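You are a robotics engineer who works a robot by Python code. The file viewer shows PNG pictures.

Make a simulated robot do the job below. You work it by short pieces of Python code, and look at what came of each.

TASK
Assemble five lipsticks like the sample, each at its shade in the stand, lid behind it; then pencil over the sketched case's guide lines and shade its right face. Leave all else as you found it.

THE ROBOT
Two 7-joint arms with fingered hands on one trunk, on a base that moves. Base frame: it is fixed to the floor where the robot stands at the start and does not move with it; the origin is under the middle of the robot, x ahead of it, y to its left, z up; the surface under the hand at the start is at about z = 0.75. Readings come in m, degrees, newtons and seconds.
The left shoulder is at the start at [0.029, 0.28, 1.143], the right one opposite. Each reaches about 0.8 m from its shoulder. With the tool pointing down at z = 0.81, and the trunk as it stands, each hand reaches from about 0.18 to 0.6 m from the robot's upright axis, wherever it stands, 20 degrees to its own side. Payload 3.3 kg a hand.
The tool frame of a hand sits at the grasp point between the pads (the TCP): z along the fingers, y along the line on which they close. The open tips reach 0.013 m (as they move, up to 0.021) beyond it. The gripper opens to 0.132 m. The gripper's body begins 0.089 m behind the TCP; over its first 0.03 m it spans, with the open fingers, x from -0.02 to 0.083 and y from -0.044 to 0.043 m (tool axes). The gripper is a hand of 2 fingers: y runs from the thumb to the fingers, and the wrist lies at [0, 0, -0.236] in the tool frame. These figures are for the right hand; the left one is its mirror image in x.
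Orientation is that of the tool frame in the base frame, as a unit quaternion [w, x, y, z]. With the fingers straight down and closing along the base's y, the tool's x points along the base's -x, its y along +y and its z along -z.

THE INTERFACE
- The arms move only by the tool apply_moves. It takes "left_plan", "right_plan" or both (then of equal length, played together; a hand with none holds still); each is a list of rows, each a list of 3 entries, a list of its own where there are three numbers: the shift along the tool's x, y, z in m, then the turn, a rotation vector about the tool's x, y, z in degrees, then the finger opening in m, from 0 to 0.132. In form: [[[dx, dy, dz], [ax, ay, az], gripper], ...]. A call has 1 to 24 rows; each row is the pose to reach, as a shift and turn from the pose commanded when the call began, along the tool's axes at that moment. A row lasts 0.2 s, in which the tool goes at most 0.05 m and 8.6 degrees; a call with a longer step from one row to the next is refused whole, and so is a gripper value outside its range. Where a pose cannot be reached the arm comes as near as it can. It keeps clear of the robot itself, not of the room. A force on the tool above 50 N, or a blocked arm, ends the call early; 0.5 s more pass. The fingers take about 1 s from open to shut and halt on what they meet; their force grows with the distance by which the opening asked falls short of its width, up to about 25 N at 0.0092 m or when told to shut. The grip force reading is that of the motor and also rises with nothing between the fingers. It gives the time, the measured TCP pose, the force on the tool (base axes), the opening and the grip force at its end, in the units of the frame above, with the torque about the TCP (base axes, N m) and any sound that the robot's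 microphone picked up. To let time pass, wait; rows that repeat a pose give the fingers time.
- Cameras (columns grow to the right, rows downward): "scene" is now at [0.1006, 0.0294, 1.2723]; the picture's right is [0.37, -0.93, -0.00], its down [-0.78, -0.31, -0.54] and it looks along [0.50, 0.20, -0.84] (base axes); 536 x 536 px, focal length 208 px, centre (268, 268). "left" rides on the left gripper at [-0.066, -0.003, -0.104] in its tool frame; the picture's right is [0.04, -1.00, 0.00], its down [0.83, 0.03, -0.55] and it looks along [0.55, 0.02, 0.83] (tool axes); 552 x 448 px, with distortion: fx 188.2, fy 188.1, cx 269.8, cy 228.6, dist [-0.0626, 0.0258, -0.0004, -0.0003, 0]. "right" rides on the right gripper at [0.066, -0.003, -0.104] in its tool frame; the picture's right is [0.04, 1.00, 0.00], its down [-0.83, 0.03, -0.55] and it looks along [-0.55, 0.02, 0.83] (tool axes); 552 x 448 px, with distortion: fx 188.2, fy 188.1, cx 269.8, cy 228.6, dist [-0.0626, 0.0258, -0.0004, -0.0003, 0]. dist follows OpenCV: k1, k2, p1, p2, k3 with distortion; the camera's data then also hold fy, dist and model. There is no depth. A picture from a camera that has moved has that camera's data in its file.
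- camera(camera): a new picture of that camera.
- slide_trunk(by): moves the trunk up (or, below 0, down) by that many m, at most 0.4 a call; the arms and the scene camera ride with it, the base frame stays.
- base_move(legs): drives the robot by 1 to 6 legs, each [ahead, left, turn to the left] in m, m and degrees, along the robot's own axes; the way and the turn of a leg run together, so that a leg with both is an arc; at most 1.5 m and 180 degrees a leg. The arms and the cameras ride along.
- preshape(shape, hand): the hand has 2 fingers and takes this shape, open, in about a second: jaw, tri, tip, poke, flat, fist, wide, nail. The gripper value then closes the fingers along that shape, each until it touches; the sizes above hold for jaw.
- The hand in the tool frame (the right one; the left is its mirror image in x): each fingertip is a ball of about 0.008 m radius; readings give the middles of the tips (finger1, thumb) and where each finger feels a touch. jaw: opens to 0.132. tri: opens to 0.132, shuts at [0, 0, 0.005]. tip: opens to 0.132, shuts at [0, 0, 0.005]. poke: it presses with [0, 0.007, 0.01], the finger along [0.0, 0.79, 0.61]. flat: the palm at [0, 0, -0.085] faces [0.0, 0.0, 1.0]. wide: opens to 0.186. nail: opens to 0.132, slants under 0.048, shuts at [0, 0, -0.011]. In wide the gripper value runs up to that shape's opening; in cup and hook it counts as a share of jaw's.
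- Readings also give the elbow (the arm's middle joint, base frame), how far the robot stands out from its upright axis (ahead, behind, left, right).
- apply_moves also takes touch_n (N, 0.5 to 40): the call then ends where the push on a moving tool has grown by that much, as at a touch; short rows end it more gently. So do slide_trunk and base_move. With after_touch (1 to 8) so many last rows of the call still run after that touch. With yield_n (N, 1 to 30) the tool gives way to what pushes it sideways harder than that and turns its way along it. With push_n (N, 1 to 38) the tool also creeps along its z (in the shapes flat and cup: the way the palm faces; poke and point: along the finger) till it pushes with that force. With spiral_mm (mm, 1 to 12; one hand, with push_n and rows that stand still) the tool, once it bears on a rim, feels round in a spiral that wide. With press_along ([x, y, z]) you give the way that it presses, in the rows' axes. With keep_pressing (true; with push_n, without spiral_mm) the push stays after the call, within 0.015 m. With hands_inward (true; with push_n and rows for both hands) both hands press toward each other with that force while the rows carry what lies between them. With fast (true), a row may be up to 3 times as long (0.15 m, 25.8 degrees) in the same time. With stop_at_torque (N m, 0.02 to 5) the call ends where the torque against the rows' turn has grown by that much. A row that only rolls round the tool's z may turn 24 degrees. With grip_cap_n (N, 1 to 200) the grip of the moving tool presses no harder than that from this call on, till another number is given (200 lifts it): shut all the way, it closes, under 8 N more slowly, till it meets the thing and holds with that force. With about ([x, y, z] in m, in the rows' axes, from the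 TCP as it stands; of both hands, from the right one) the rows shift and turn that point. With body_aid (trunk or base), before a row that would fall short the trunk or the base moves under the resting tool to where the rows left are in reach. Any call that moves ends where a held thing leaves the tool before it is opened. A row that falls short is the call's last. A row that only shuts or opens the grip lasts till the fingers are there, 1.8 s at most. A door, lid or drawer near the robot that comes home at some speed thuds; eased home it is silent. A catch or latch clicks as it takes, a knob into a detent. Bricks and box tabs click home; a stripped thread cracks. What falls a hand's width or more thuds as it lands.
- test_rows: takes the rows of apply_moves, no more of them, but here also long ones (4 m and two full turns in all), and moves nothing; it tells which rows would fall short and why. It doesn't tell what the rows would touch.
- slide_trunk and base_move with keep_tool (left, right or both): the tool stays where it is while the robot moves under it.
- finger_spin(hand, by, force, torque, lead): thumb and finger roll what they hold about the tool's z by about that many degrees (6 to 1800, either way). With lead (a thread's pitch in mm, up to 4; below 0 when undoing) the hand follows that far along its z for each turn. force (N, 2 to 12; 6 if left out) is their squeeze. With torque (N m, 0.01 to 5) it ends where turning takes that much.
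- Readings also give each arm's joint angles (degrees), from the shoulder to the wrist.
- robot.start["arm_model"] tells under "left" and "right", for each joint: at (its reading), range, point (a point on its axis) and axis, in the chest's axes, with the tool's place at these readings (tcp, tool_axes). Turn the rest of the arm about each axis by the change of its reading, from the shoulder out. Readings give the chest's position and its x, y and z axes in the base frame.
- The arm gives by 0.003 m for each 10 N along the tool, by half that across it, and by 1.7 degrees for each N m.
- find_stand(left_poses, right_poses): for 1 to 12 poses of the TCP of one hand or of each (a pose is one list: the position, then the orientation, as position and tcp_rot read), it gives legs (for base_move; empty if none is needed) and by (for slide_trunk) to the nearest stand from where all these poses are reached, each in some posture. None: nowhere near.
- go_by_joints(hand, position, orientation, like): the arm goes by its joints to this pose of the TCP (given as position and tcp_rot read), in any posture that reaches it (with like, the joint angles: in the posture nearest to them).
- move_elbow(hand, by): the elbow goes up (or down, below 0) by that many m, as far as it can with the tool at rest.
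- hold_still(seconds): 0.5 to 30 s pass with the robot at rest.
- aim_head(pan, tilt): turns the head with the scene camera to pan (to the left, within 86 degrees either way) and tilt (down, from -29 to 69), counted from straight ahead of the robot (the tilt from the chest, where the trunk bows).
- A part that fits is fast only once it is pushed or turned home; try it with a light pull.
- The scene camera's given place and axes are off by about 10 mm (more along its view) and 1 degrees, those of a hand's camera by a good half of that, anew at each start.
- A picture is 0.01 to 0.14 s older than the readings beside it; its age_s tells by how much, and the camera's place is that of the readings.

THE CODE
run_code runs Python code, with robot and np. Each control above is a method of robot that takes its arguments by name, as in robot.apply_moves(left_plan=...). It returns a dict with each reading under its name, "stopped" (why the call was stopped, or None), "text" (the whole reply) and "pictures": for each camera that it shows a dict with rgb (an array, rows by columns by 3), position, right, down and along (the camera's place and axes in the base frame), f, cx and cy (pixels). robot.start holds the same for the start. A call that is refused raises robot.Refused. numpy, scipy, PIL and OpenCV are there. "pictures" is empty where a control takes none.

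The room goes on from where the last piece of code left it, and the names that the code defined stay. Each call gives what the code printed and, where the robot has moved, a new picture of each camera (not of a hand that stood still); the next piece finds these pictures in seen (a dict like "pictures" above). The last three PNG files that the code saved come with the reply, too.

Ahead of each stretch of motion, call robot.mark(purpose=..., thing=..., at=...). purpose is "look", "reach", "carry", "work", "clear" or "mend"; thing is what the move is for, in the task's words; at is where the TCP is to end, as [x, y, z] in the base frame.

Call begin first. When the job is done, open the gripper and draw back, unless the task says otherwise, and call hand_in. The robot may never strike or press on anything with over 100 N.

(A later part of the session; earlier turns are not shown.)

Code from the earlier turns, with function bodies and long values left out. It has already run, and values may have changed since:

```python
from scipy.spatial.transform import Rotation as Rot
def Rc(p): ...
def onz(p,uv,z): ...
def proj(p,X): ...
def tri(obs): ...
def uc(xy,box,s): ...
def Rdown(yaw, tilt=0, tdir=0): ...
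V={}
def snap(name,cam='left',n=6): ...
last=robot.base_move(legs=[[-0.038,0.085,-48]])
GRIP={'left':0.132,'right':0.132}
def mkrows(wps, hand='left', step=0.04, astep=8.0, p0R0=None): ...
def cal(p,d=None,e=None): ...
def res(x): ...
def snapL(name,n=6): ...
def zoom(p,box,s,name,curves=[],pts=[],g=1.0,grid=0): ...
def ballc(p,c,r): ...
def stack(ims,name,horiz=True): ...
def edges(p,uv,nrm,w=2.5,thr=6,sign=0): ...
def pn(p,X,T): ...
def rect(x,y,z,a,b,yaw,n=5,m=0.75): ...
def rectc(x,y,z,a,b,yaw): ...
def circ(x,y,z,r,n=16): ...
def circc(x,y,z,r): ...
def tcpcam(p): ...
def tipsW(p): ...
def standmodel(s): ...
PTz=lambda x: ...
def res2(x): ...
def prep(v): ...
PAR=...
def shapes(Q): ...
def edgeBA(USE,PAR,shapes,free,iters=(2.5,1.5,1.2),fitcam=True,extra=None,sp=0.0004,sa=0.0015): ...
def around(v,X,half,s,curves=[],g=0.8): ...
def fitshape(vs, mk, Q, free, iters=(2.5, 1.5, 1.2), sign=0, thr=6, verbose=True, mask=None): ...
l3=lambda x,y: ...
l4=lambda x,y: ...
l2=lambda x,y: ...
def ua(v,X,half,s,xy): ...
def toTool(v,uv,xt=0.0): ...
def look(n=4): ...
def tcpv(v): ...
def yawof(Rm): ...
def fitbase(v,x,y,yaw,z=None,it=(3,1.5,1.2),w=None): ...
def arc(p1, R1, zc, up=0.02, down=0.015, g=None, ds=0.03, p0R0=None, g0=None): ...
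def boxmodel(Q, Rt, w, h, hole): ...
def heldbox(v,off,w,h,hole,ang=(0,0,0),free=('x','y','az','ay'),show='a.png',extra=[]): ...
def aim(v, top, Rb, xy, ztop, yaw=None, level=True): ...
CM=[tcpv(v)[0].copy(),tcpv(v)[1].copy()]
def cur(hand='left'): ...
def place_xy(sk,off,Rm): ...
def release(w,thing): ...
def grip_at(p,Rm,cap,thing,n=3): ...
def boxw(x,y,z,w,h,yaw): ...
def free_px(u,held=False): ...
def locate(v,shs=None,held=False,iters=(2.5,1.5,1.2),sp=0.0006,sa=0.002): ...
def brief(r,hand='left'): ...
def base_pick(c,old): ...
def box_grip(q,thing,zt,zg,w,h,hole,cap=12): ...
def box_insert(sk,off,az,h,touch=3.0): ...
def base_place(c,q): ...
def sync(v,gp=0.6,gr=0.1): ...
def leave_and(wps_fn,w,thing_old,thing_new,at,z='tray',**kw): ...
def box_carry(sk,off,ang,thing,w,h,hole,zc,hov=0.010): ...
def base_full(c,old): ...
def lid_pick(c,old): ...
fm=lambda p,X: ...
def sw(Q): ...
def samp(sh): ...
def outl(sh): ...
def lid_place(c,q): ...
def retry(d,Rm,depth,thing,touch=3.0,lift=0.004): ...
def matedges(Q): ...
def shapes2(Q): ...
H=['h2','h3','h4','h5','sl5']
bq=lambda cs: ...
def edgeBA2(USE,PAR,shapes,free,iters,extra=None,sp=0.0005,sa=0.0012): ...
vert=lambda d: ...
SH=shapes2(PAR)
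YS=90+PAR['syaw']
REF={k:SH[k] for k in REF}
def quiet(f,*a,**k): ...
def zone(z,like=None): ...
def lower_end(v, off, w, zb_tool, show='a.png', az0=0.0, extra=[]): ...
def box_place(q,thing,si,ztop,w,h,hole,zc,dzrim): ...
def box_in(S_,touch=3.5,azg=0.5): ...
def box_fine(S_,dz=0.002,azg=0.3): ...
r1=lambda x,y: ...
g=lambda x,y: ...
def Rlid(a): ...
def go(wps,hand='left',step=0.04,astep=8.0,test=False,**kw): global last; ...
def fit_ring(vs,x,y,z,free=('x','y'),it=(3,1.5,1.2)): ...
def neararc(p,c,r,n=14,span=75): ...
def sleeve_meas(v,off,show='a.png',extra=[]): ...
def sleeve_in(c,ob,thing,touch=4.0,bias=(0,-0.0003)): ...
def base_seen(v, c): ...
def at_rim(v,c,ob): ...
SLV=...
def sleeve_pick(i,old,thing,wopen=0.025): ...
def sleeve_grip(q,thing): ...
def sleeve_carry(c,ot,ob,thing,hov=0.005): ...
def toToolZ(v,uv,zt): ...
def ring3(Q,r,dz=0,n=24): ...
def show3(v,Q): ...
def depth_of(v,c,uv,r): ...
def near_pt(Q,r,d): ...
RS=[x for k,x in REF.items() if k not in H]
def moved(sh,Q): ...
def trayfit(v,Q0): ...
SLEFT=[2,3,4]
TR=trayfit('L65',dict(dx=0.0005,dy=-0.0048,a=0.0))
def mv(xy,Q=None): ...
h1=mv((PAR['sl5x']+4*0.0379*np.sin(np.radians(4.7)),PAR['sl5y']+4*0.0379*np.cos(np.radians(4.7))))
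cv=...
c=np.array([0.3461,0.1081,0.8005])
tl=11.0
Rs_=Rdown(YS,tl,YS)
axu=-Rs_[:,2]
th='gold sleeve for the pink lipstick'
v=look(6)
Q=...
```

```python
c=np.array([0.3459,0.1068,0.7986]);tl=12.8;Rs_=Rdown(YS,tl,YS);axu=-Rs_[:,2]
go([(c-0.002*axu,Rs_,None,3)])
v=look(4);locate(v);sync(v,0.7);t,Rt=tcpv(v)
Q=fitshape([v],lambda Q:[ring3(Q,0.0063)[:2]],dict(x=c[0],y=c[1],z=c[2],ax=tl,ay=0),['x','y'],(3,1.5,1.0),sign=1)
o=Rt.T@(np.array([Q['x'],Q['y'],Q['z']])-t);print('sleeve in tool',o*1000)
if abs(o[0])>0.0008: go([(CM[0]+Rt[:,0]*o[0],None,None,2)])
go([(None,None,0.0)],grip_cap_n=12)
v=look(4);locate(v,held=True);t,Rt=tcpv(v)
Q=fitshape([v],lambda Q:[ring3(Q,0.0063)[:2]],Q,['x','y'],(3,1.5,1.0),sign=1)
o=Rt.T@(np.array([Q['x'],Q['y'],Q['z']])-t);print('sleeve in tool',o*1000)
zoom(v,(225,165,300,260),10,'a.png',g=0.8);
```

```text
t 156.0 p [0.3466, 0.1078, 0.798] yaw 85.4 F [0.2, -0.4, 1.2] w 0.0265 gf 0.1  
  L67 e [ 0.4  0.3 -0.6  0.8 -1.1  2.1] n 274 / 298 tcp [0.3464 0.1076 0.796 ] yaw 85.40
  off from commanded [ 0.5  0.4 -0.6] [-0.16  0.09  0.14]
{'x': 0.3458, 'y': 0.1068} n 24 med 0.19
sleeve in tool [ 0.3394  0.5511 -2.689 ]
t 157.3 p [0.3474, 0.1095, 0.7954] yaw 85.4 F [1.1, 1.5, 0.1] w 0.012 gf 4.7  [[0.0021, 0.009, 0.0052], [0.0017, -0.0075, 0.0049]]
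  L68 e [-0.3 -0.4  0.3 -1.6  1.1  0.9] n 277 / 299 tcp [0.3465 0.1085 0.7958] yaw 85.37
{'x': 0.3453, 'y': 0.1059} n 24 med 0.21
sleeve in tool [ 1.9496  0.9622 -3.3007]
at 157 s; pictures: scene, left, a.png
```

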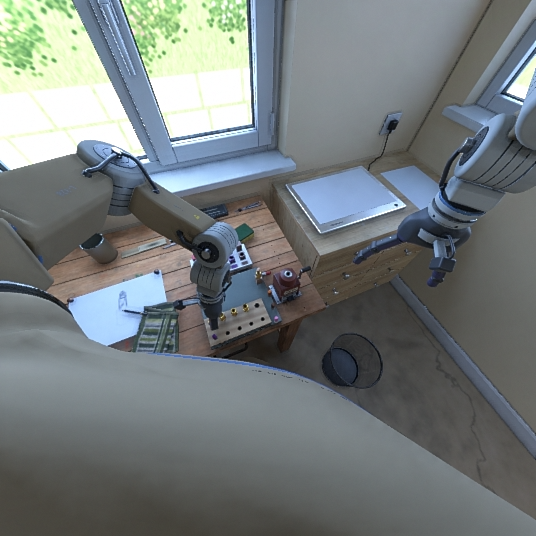

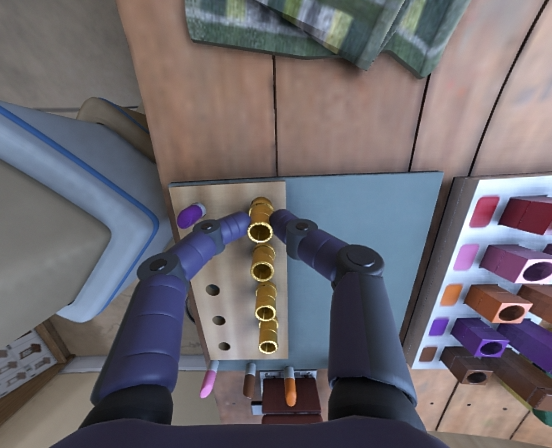

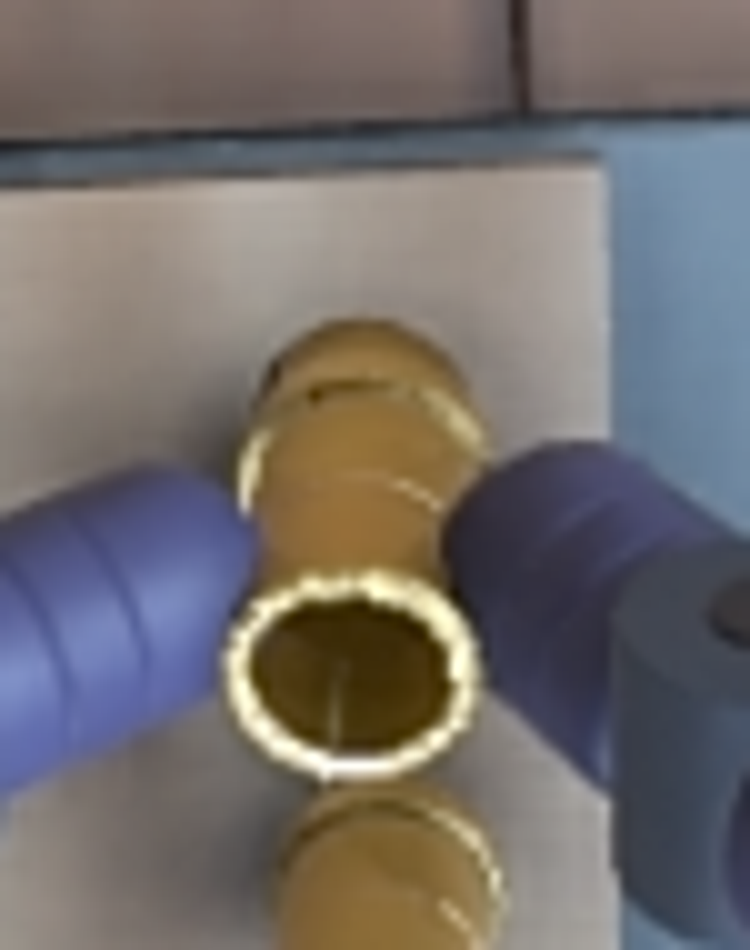

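```python
robot.mark(purpose='mend',thing=th,at=(CM[0]+CM[1][:,0]*0.002).tolist());GRIP['left']=0.022
go([(None,None,0.022),(CM[0]+CM[1][:,0]*0.0022,None,None,2)])
v=look(4);locate(v);sync(v,0.7);t,Rt=tcpv(v)
Q=fitshape([v],lambda Q:[ring3(Q,0.0063)[:2]],Q,['x','y'],(3,1.5,1.0),sign=1)
o=Rt.T@(np.array([Q['x'],Q['y'],Q['z']])-t);print('sleeve in tool',o*1000,last['left_fingertips'])
p=cal(v);zoom(v,(215,165,310,260),10,'a.png',[ballc(p,t+Rt@c_,0.008) for c_ in V[v]['tips']]+[np.vstack([a,a[:1]]) for a in (ring3(Q,0.0063,0,40)[0],ring3(Q,0.0086,-0.0235,40)[0])],g=0.8);
```

```text
t 158.8 p [0.3477, 0.1048, 0.7954] yaw 85.4 F [0.0, -0.1, -0.5] w 0.0214 gf 0.1  
  L69 e [-0.7  0.3 -0.  -0.1  0.2  0.3] n 277 / 297 tcp [0.3461 0.1056 0.7958] yaw 85.38
  off from commanded [-0.    0.21  0.06] [-0.14  0.08  0.1 ]
{'x': 0.3456, 'y': 0.1064} n 24 med 0.19
sleeve in tool [-1.3537  0.5559 -2.5606] [[0.0, 0.0194, 0.0052], [0.0005, -0.0188, 0.0047]]
at 159 s; pictures: scene, left, a.png
```

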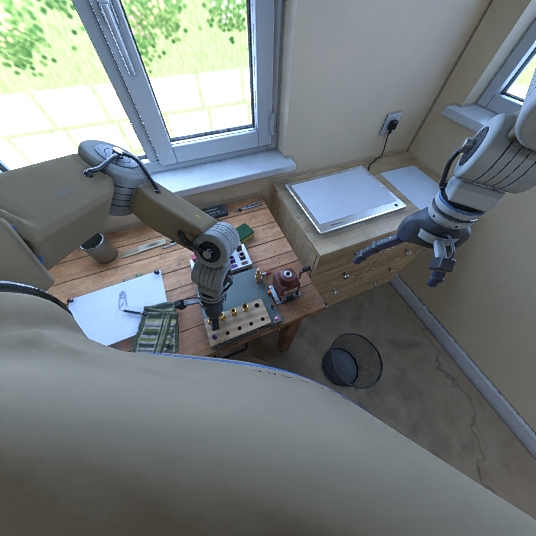

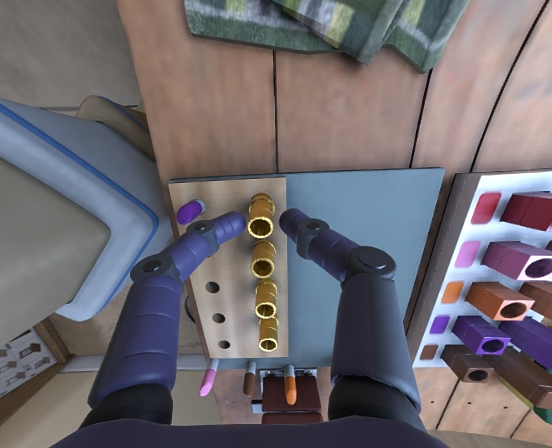

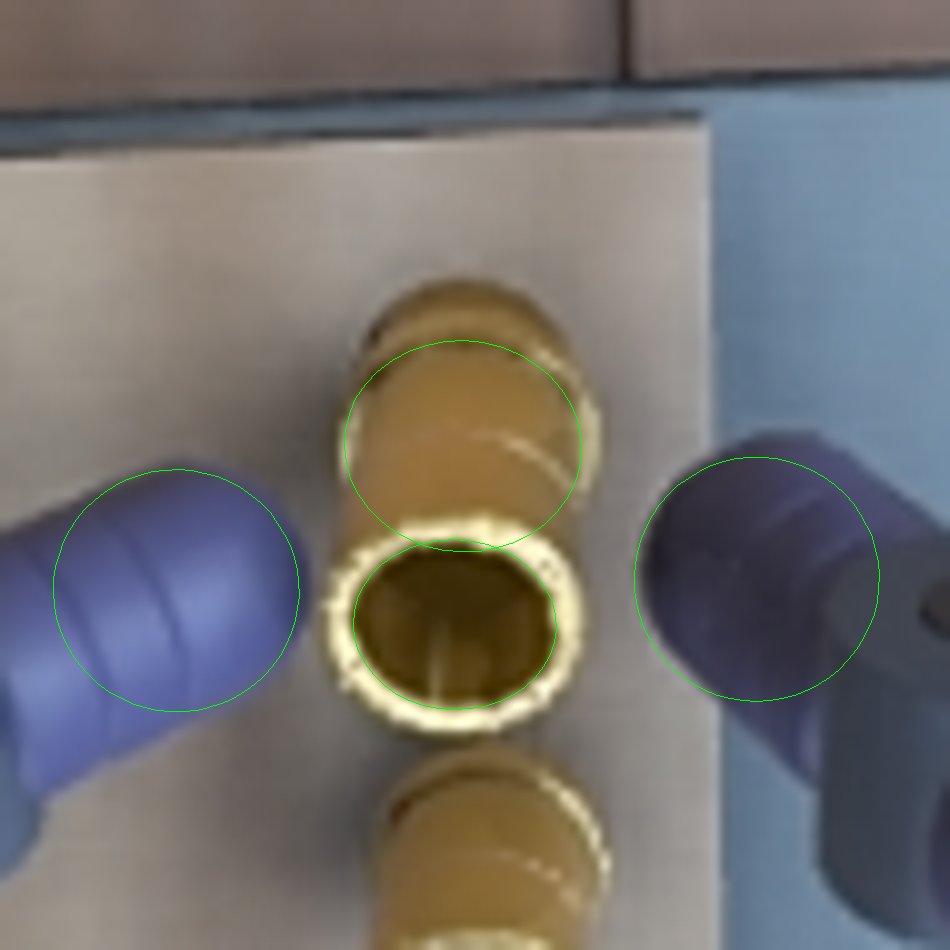

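```python
go([(None,None,0.0)],grip_cap_n=14)
v=look(4);locate(v,held=True);sync(v,0.5);t,Rt=tcpv(v)
Q=fitshape([v],lambda Q:[ring3(Q,0.0063)[:2]],Q,['x','y'],(3,1.5,1.0),sign=1)
o=Rt.T@(np.array([Q['x'],Q['y'],Q['z']])-t);print('sleeve in tool',o*1000)
zoom(v,(225,165,300,260),10,'a.png',g=0.8);
```

```text
t 159.9 p [0.3475, 0.1048, 0.7954] yaw 85.4 F [-1.0, -1.1, 0.7] w 0.0097 gf 6.6  
  L70 e [-0.7  0.2 -0.  -0.6  0.5  0.3] n 277 / 297 tcp [0.3459 0.1053 0.796 ] yaw 85.37
  off from commanded [-0.24 -0.24  0.17] [-0.18  0.1   0.09]
{'x': 0.3446, 'y': 0.1073} n 4 med 0.07
sleeve in tool [-2.465   1.4645 -2.1544]
at 160 s; pictures: scene, left, a.png
```

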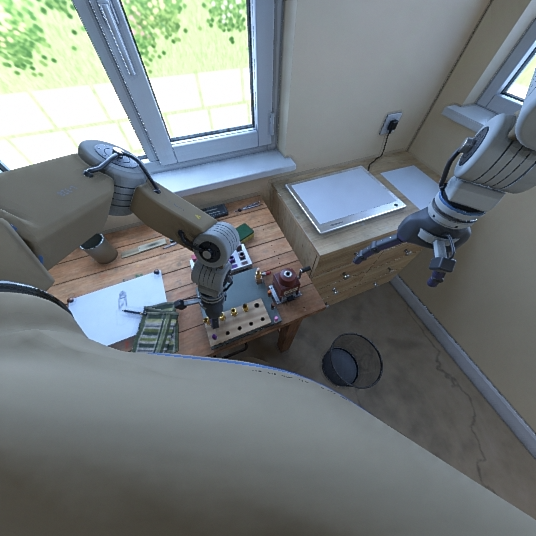

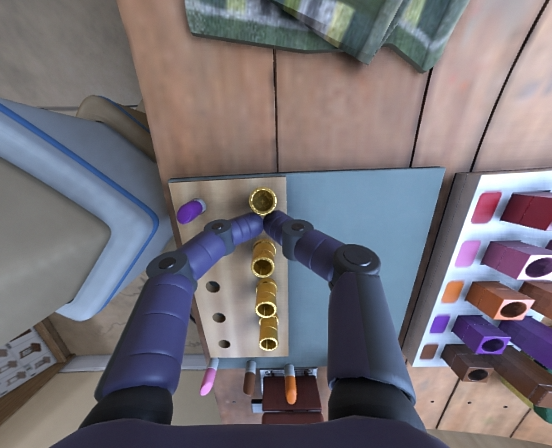

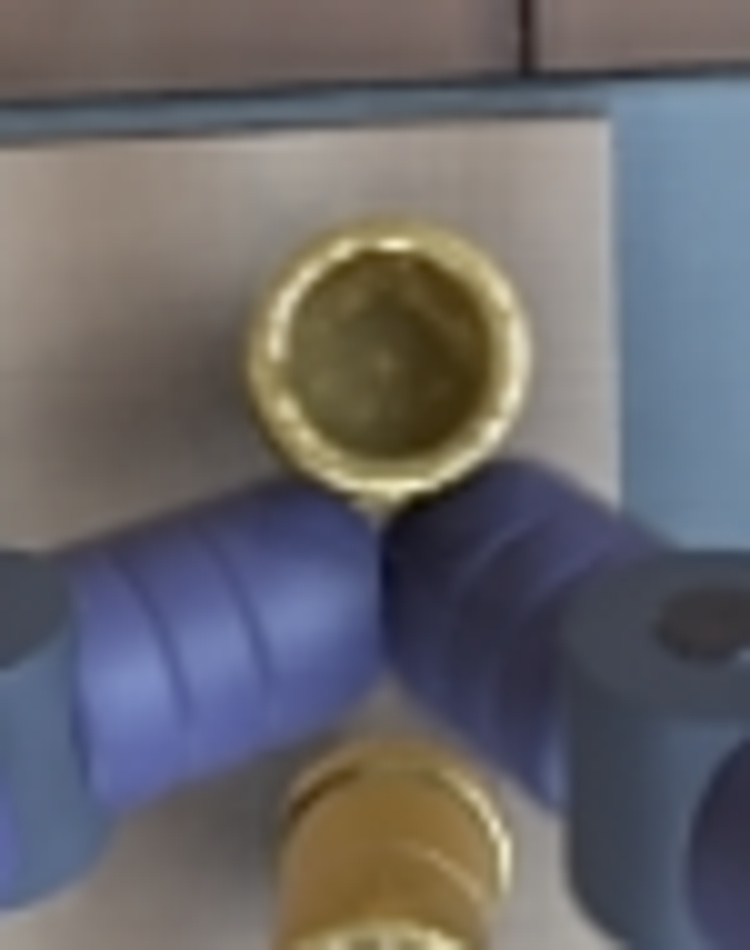

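```python
for vv in ['L57','L58','L61','L63','L64','L67','L68','L69','L70','L7','L22']: print(vv,V[vv]['w'],(V[vv]['tips']*1000).round(1).tolist())
print(last['text'])
v=look(4);locate(v)
stack([zoom(vv,(228,175,298,255),5.5,None,g=0.8) for vv in ['L57','L67','L68']],'a.png')
stack([zoom(vv,(228,175,298,255),5.5,None,g=0.8) for vv in ['L69','L70',v]],'b.png');
```

```text
L57 0.0136 [[0.1, 12.5, 4.0], [-0.3, -14.0, 3.7]]
L58 0.0138 [[0.1, 12.5, 4.0], [-0.1, -13.1, 3.6]]
L61 0.0143 [[0.1, 12.5, 4.0], [0.0, -14.5, 3.1]]
L63 0.0114 [[-0.3, 10.4, 3.6], [0.2, -11.5, 4.1]]
L64 0.0 [[0.5, 7.2, 4.7], [0.0, -7.7, 5.6]]
L67 0.0265 [[0.1, 21.9, 5.3], [0.6, -22.0, 4.9]]
L68 0.012 [[-0.7, 13.8, 5.1], [-0.4, -11.7, 4.7]]
L69 0.0214 [[0.0, 19.4, 5.2], [0.5, -18.8, 4.7]]
L70 0.0097 [[0.8, 4.7, 2.6], [0.2, -7.2, 2.4]]
L7 0.0162 [[-0.4, 15.9, 5.7], [0.1, -15.7, 4.8]]
L22 0.0199 [[0.0, 15.7, 4.0], [-0.2, -16.4, 4.1]]
time: 159.9
left_position: [0.3475, 0.1048, 0.7954]
left_tcp_rot: [0.081, -0.674, 0.731, 0.075]
left_contact_force: [-1.0, -1.1, 0.7]
left_mean force: [0.02, -0.31, -0.11]
left_ft_torque: [-0.02, 0.0, 0.02]
left_gripper_width: 0.0097
left_gripper_force: 6.6
left_shape: jaw
left_fingertips: [[0.0008, 0.0047, 0.0026], [0.0002, -0.0072, 0.0024]]
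left_joint angles: [74.4, 27.9, -118.6, 112.4, -71.7, -19.1, 38.9]
left_elbow: [0.4778, 0.1502, 1.1884]
right_position: [0.1678, -0.2826, 1.0464]
right_tcp_rot: [-0.001, 0.407, 0.914, -0.001]
right_contact_force: [0.0, -0.7, 0.5]
right_mean force: [0.16, 0.12, -0.03]
right_ft_torque: [-0.03, -0.01, 0.0]
right_gripper_width: 0.1321
right_gripper_force: 0.1
right_shape: jaw
right_fingertips: [[0.0001, 0.0741, 0.0049], [-0.0003, -0.074, 0.0056]]
right_joint angles: [109.2, 11.2, -99.8, 92.5, -83.1, 17.9, 80.9]
right_elbow: [-0.0318, -0.3364, 1.3681]
left joints allow a turn about the tool's z of: [210.0, -130.0]
trunk travel left (down, up): [-0.559, 0.201]
robot x, y, heading: [-0.0008, 0.09, -48.0]
stands out: [0.431, 0.286, 0.464, 0.367]
chest position: [0.0051, 0.0856, 1.2767]
chest axes: [[0.6686, -0.7435, -0.0131], [0.7436, 0.6687, -0.0006], [0.0092, -0.0094, 0.9999]]
head pan, tilt: [22.0, 57.3]
  L71 e [-0.7  0.2  0.1 -0.2  0.4  0.3] n 271 / 297 tcp [0.3461 0.1056 0.796 ] yaw 85.36
at 161 s; pictures: a.png, b.png
```

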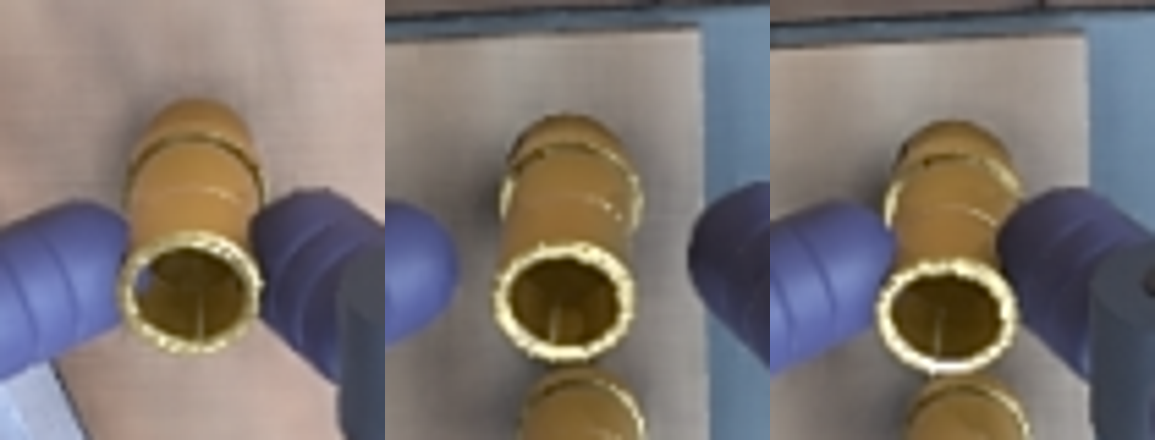

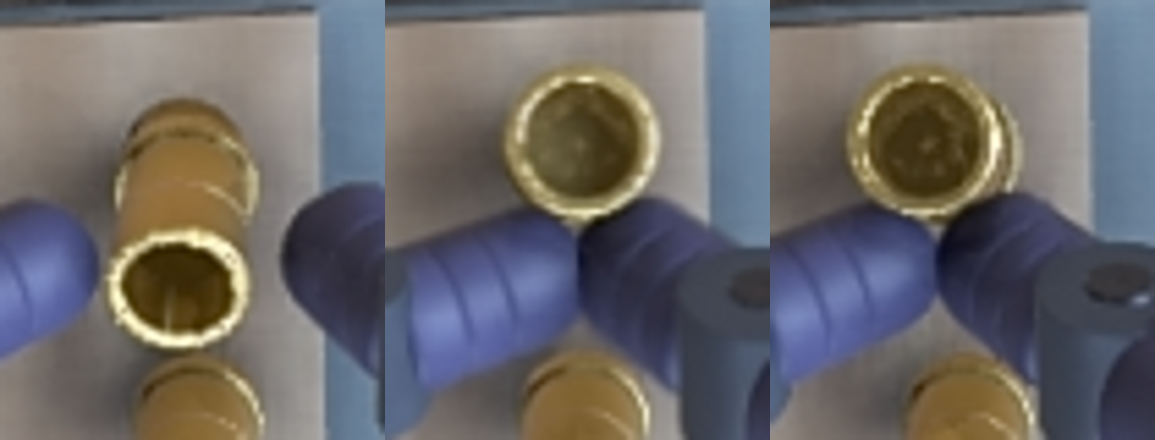

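```python
robot.mark(purpose='mend',thing=th,at=[0.3455,0.114,0.815]);GRIP['left']=0.024
go([(None,None,0.024),(CM[0]+[0,0.001,0.012],Rdown(YS,7,YS),0.026),([0.3455,0.1135,0.816],Rdown(YS),0.026,2)])
v=look(6);locate(v);sync(v,0.5)
TR2=trayfit(v,TR)
zoom(v,(215,155,310,260),9,'a.png',[circc(*h1,0.7674,0.0085),circc(*h1,0.7976,0.0063)],g=0.8);
```

```text
t 162.6 p [0.3459, 0.1153, 0.8159] yaw 85.1 F [0.6, 0.6, 0.7] w 0.0258 gf 0.0  
  L72 e [ 0.5 -1.3 -0.4  0.4 -0.  -0.2] n 251 / 293 tcp [0.346  0.114  0.8156] yaw 85.03
  off from commanded [ 0.54  0.53 -0.43] [-0.15  0.01 -0.26]
{'dx': -0.0002, 'dy': -0.0047, 'a': 0.484} n 110 med 0.13
at 163 s; pictures: scene, left, a.png
```

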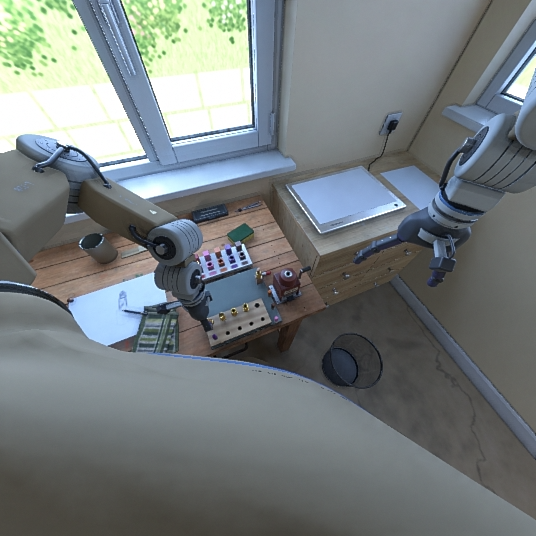

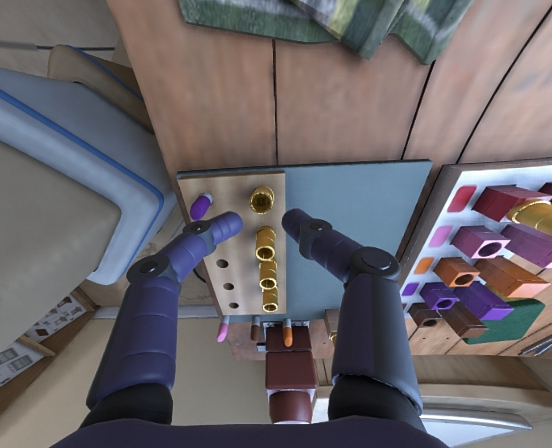

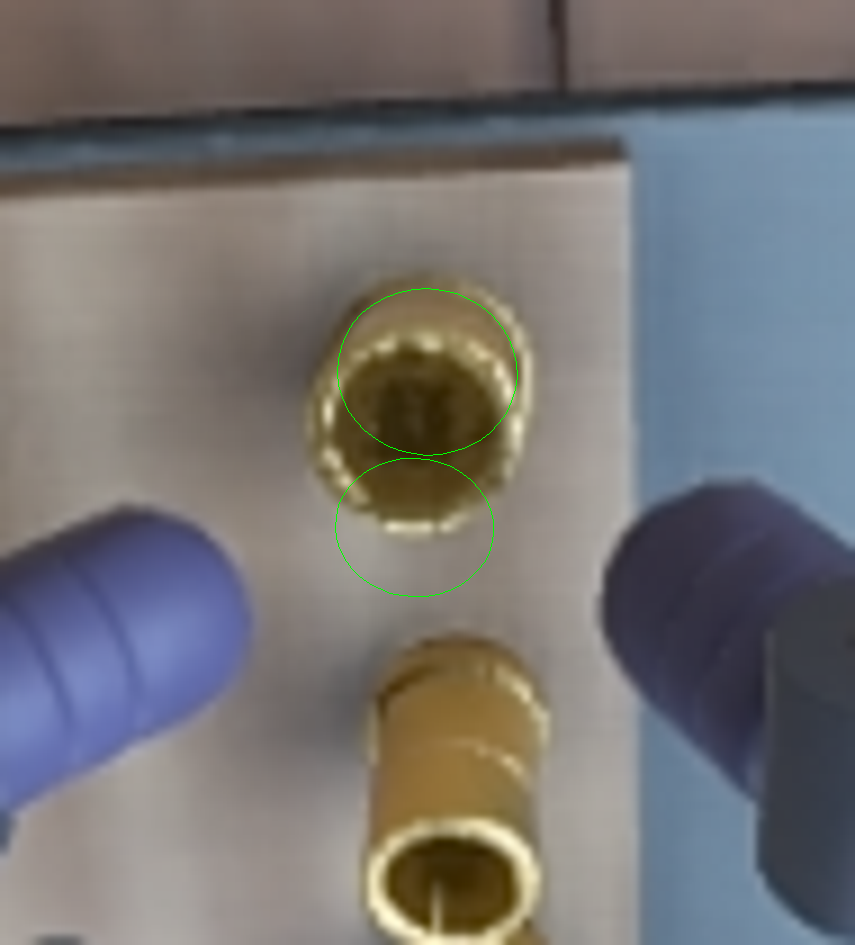

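```python
p=cal(v);h1=np.array([0.3452,0.1139])
for z0 in (0.7975,0.7985,0.7995):
    X=onz(p,uc((416,433),(215,155),9),z0)
    Q=fitshape([v],lambda Q:[ring3(Q,0.0066)[:2]],dict(x=X[0],y=X[1],z=z0,ax=-13,ay=0),['x','y'],(2,1.3,1.0),sign=1)
    print('tilt from hole',np.degrees(np.arctan((Q['y']-h1[1]-0.0005)/(z0-0.7674))),np.degrees(np.arctan((Q['x']-h1[0])/(z0-0.7674))))
Q['z']=0.7985;X=onz(p,proj(p,[Q['x'],Q['y'],0.7995])[0],0.7985);Q['x'],Q['y']=X[:2];Q['ax']=-13.5
stack([show3(v,Q),show3('L71',Q)],'a.png');
```

```text
{'x': 0.3467, 'y': 0.122} n 23 med 0.26
tilt from hole 14.212755146279079 2.8468635389490013
{'x': 0.3468, 'y': 0.1225} n 23 med 0.21
tilt from hole 14.603456167013219 2.8968501130775475
{'x': 0.3469, 'y': 0.123} n 23 med 0.23
tilt from hole 14.981881521441077 2.9650772937766843
at 163 s; pictures: a.png
```

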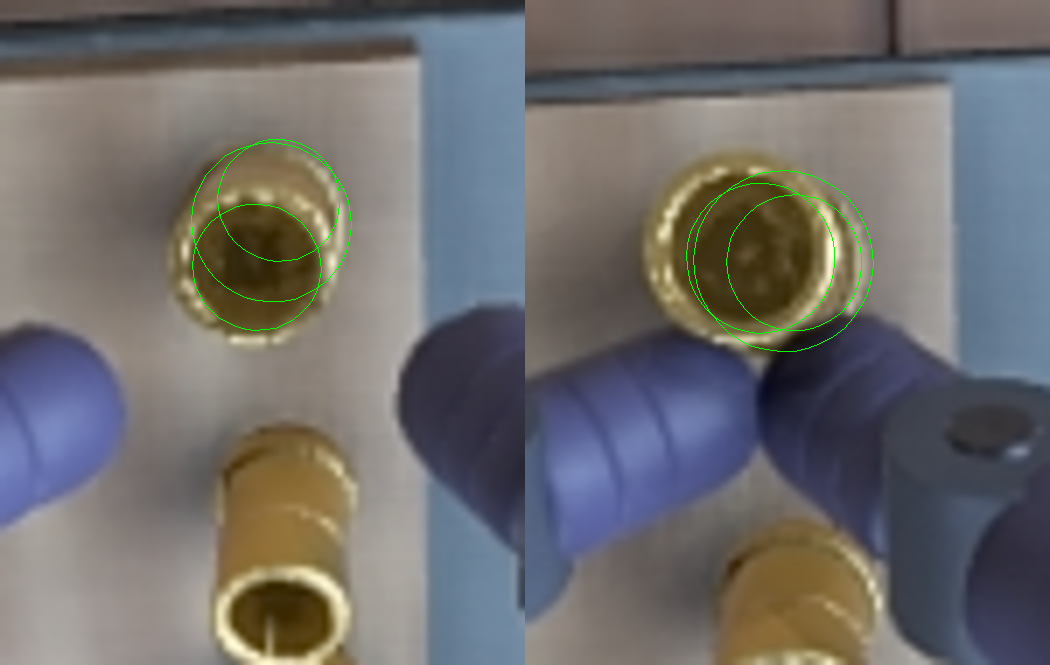

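```python
c=np.array([0.3464,0.1226,0.7985]);Rs_=Rdown(YS,-14.5,YS);axu=-Rs_[:,2];NEU=-0.0006
g_=c-0.002*axu-NEU*Rs_[:,0]
robot.mark(purpose='mend',thing=th,at=g_.tolist())
go([(g_+0.016*axu,Rs_,0.024,2),(g_,Rs_,0.022,5)])
def ring_in_tool(Q,held=False,r=0.0063,it=(3,1.5,1.0)):
    v=look(4);locate(v,held=held);sync(v,0.7);t,Rt=tcpv(v)
    Q=fitshape([v],lambda Q:[ring3(Q,r)[:2]],Q,['x','y'],it,sign=1)
    o=Rt.T@(np.array([Q['x'],Q['y'],Q['z']])-t);print('ring in tool',(o*1000).round(2),'tips',last['left_fingertips']);return v,Q,o
v0=v
v,Q,o=ring_in_tool(Q)
Qt=fitshape([v,v0],lambda Q:[ring3(Q,0.0064)[:2]],Q,['x','y','z'],(2,1.2,1.0),sign=1)
show3(v,Q).save('a.png')
```

```text
t 164.5 p [0.3458, 0.1211, 0.798] yaw 85.0 F [-0.8, -1.0, 0.4] w 0.0226 gf 0.0  
  L73 e [-0.1 -0.  -0.6  0.7  0.2  0.4] n 236 / 279 tcp [0.345  0.1209 0.7969] yaw 85.03
  off from commanded [-1.33 -0.65  0.14] [-0.17 -0.03 -0.25]
{'x': 0.3464, 'y': 0.1228} n 21 med 0.09
ring in tool [-1.58 -1.23 -2.11] tips [[0.0008, 0.0192, 0.0045], [0.0007, -0.0191, 0.0047]]
{'x': 0.3467, 'y': 0.1232, 'z': 0.7991} n 43 med 0.24
at 164 s; pictures: scene, left, a.png
```

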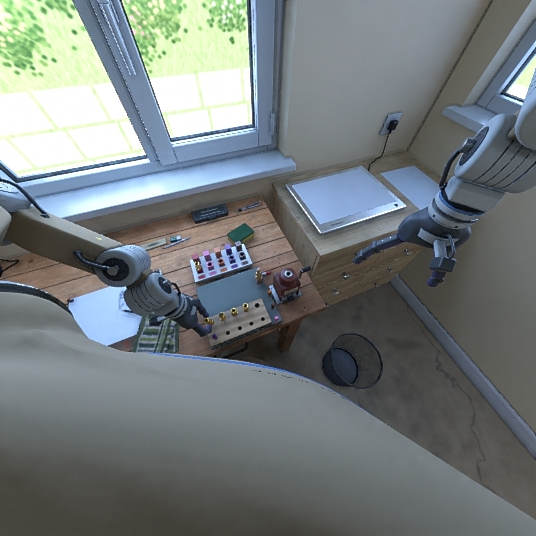

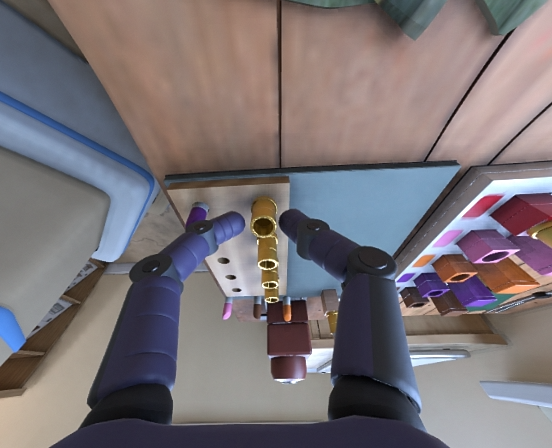

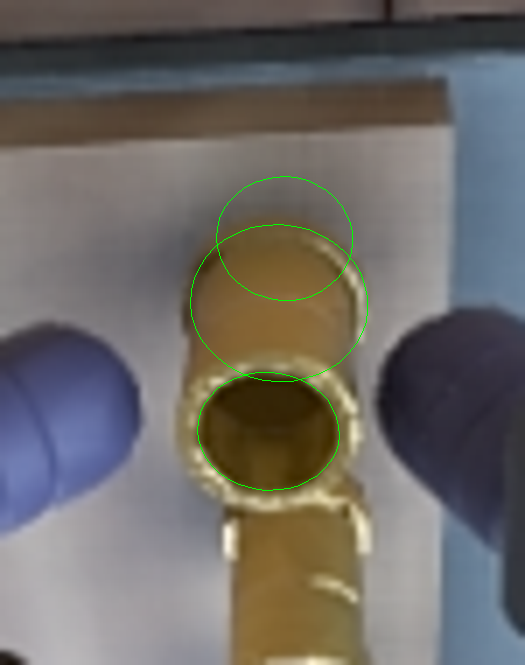

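```python
go([(CM[0]+CM[1]@np.array([-0.0012,-0.001,0]),None,None,2)])
v,Q,o=ring_in_tool(Q)
if abs(o[0]-NEU)<0.0006:
    go([(None,None,0.0)],grip_cap_n=4)
    v,Q,o=ring_in_tool(Q,True)
show3(v,Q).save('a.png')
```

```text
t 165.4 p [0.3469, 0.1223, 0.7954] yaw 85.0 F [0.4, -0.4, -0.7] w 0.0226 gf 0.0  
  L74 e [ 0.5  0.   0.5 -0.1 -1.3  1.1] n 233 / 275 tcp [0.3469 0.1219 0.7967] yaw 85.09
  off from commanded [ 0.46 -0.26  0.17] [-0.18 -0.06 -0.14]
{'x': 0.3461, 'y': 0.1229} n 21 med 0.1
ring in tool [-0.42  0.87 -1.99] tips [[0.0008, 0.0192, 0.0045], [0.0007, -0.0191, 0.0047]]
t 166.7 p [0.3478, 0.1229, 0.7964] yaw 85.0 F [-0.6, 0.4, -0.3] w 0.0 gf 2.9  
  L75 e [ 0.  -0.4 -0.2  0.8  0.3 -0.1] n 230 / 273 tcp [0.3472 0.1224 0.7964] yaw 85.08
  off from commanded [ 0.43  0.45 -0.21] [-0.19 -0.04 -0.15]
{'x': 0.3468, 'y': 0.1229} n 3 med 0.07
ring in tool [ 0.07  0.45 -2.13] tips [[-0.0001, 0.007, 0.0053], [-0.0004, -0.0082, 0.0033]]
at 167 s; pictures: scene, left, a.png
```

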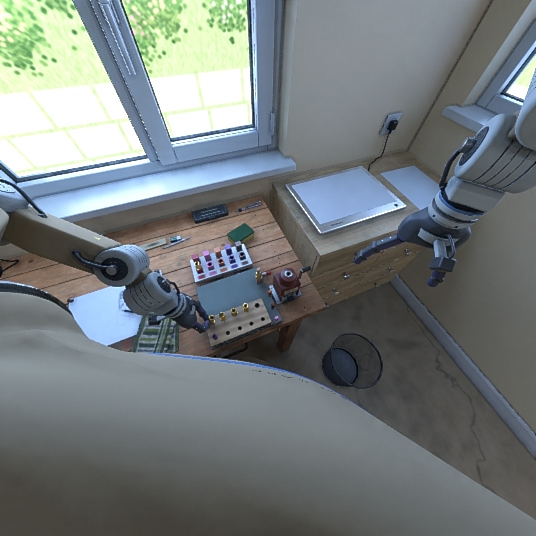

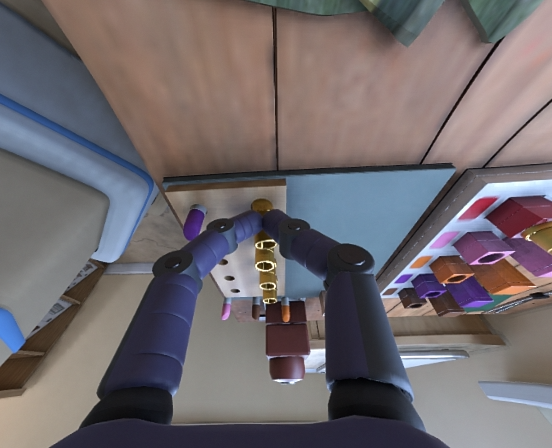

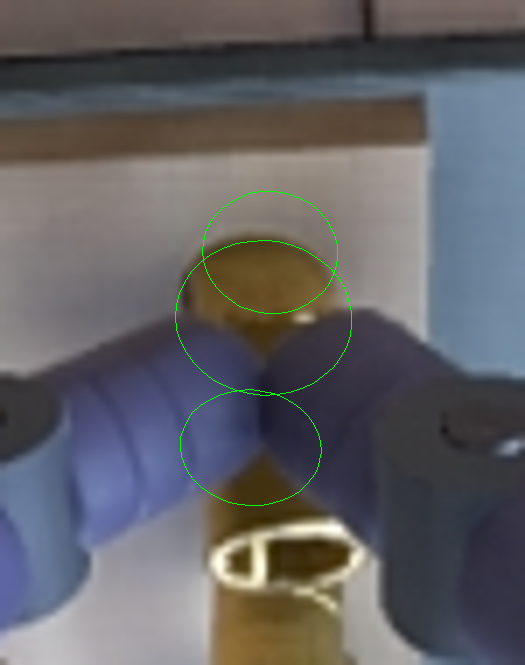

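```python
s2=mv((SLV[2]['x'],SLV[2]['y']));Rm=Rdown(YS);tg=np.array([s2[0],s2[1],0.7956])-NEU*Rm[:,0]
robot.mark(purpose='clear',thing=th,at=(CM[0]+[0,0,0.02]).tolist());GRIP['left']=0.024
go([(None,None,0.024)])
robot.mark(purpose='reach',thing='second gold sleeve',at=tg.tolist())
go(arc(tg+[0,0,0.018],Rm,0.824,up=0.008,down=0.008)+[(tg,Rm,0.022,5)])
Q1=dict(Q);Q=dict(x=s2[0],y=s2[1],z=0.7976,ax=0,ay=0)
v,Q,o=ring_in_tool(Q)
zoom(v,(215,130,310,260),7,'a.png',[circc(Q['x'],Q['y'],Q['z'],0.0063)],g=0.8);
```

```text
t 167.6 p [0.3479, 0.1224, 0.7963] yaw 85.0 F [0.1, -0.3, -0.4] w 0.0229 gf 0.0  
t 169.7 p [0.344, 0.0761, 0.7962] yaw 85.5 F [-0.2, -0.6, 0.2] w 0.0218 gf 0.0  
  L76 e [-0.4  0.6 -0.4 -0.3 -0.6  1. ] n 238 / 275 tcp [0.343  0.0765 0.796 ] yaw 85.47
  off from commanded [0.38 0.78 0.41] [-0.05 -0.05  0.19]
{'x': 0.3426, 'y': 0.0764} n 24 med 0.14
ring in tool [ 0.09  0.37 -1.59] tips [[0.0, 0.0188, 0.0049], [0.0, -0.0186, 0.0041]]
at 170 s; pictures: scene, left, a.png
```

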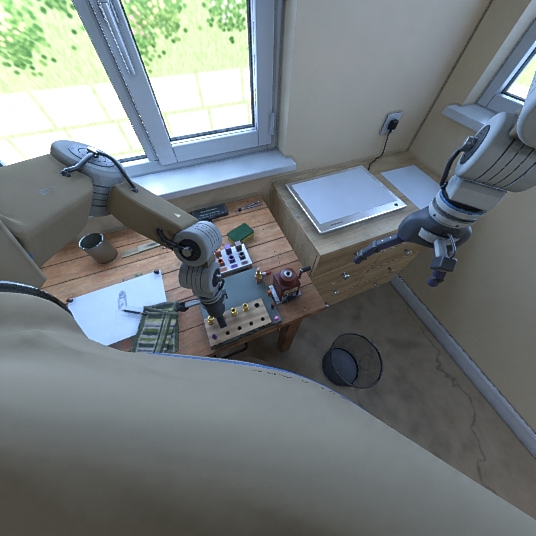

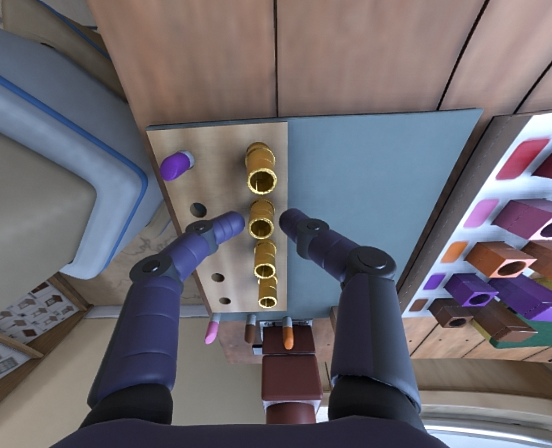

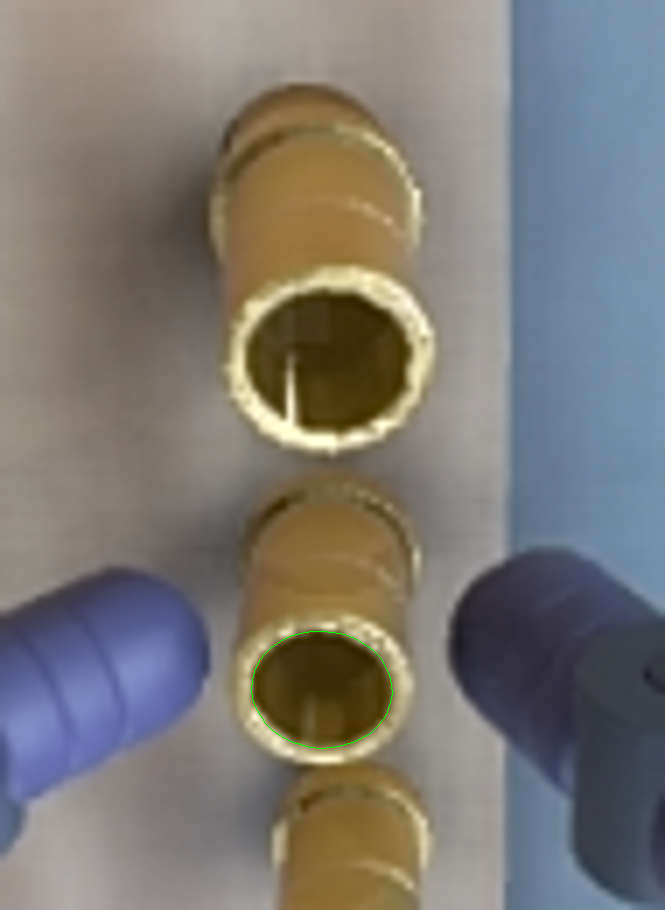

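```python
go([(None,None,0.0)],grip_cap_n=5)
v,Q,o=ring_in_tool(Q,True)
zoom(v,(215,130,310,260),7,'a.png',[circc(Q['x'],Q['y'],Q['z'],0.0063)],g=0.8);
```

```text
t 170.8 p [0.3428, 0.0762, 0.7951] yaw 85.5 F [1.1, 0.3, 0.4] w 0.0122 gf 4.4  [[-0.0002, 0.0092, 0.0051], [0.0001, -0.0081, 0.0049]]
  L77 e [ 0.1 -0.1 -0.  -0.3  0.1  1.5] n 236 / 273 tcp [0.3428 0.0758 0.7954] yaw 85.49
  off from commanded [-0.13 -0.48 -0.44] [-0.15 -0.11  0.19]
{'x': 0.3427, 'y': 0.0763} n 23 med 0.16
ring in tool [-0.52  0.14 -2.16] tips [[0.0, 0.014, 0.005], [0.0004, -0.0133, 0.0049]]
at 171 s; pictures: scene, left, a.png
```

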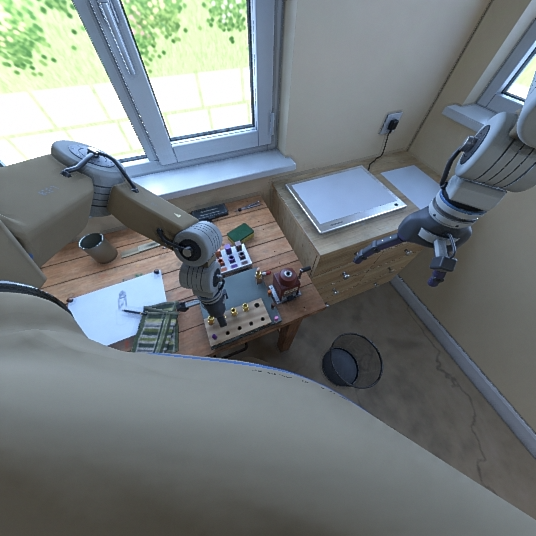

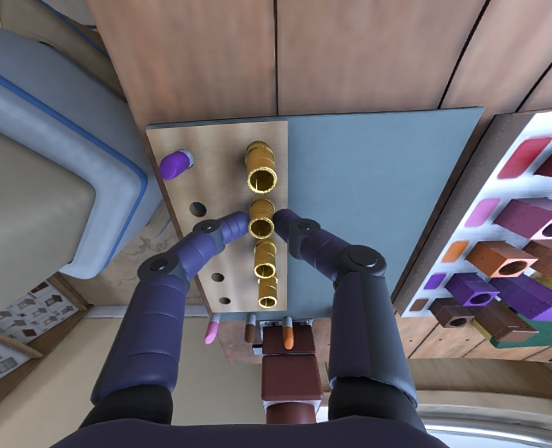

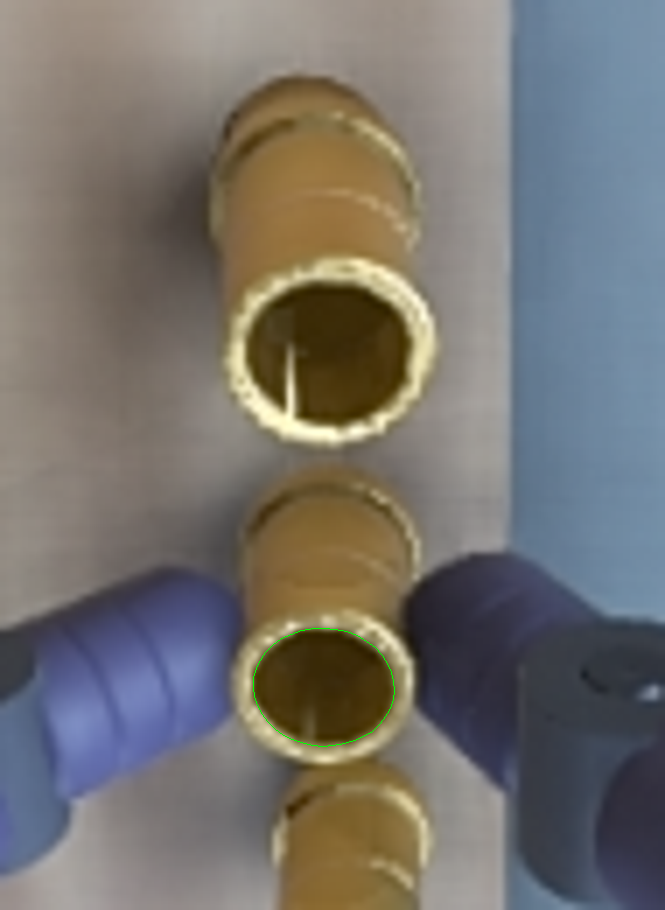

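```python
v=look(4);locate(v,held=True)
zoom(v,(0,0,552,448),2,'a.png')
zoom(v,(200,140,330,270),7,'b.png',g=0.85)
```

```text
L78 e [ 0.1 -0.1 -0.  -0.3  0.1  1.5] n 235 / 273 tcp [0.3428 0.0758 0.7954] yaw 85.49
at 171 s; pictures: a.png, b.png
```

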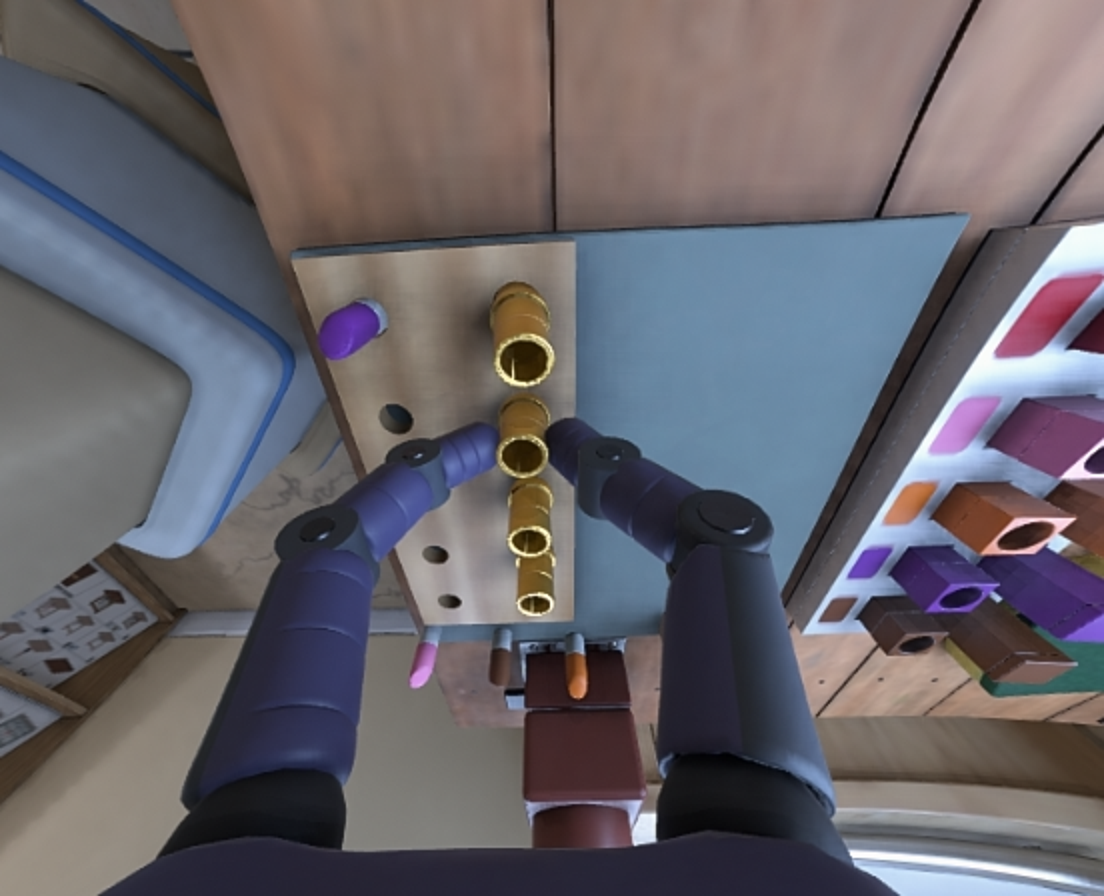

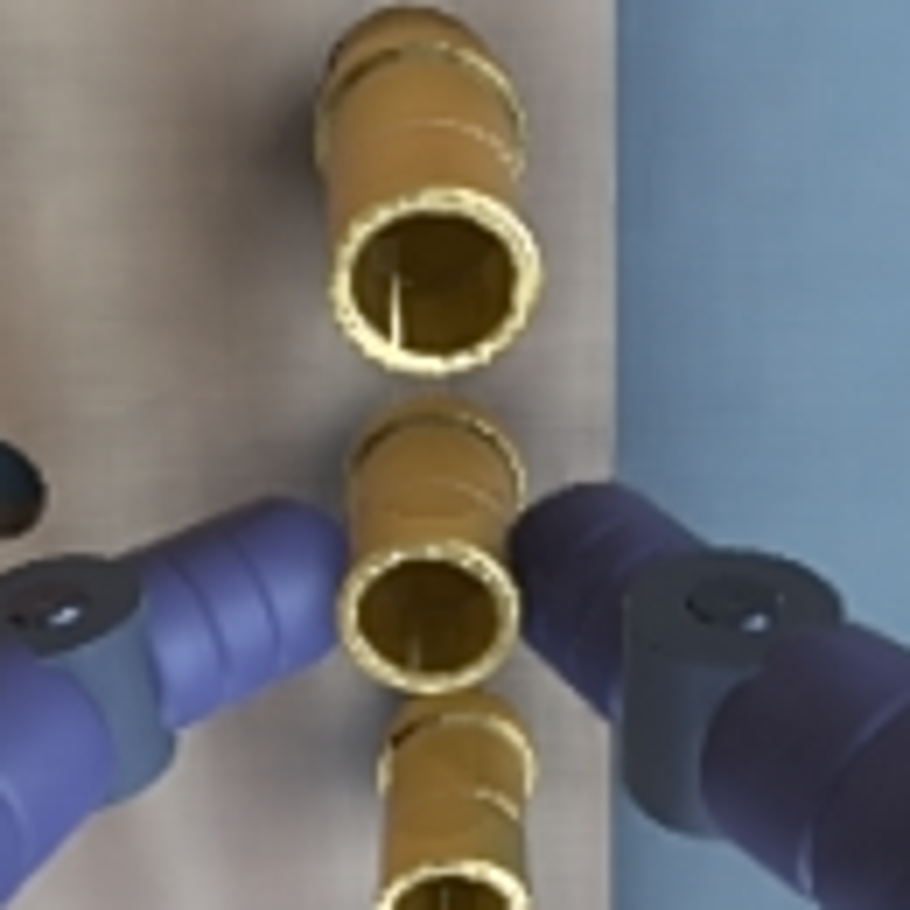

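```python
robot.mark(purpose='reach',thing='gold sleeve',at=CM[0].tolist())
go([(None,None,0.0,2)],grip_cap_n=14)
print(last['left_touch'])
v,Q,o=ring_in_tool(Q,held=True)
ot,ob=sleeve_meas(v,o)
```

```text
t 171.7 p [0.3427, 0.0762, 0.7952] yaw 85.5 F [0.7, -0.3, 0.1] w 0.0117 gf 6.1  [[-0.0019, 0.009, 0.0049], [-0.0004, -0.0065, 0.0046]]
[[-0.0019, 0.009, 0.0049], [-0.0004, -0.0065, 0.0046]]
  L79 e [ 0.1 -0.1 -0.  -0.1  0.   1.5] n 237 / 273 tcp [0.3427 0.0757 0.7955] yaw 85.49
  off from commanded [-0.08 -0.18 -0.11] [-0.13 -0.11  0.17]
{'x': 0.3421, 'y': 0.0774} n 24 med 0.14
ring in tool [-1.57  0.8  -2.14] tips [[0.0, 0.014, 0.005], [-0.0002, -0.0133, 0.0047]]
{'x': 0.3429, 'y': 0.0781} n 10 med 0.2
top in tool [-1.77  0.87 -2.14] bottom [-2.49  0.07 36.86]
at 172 s; pictures: scene, a.png
```

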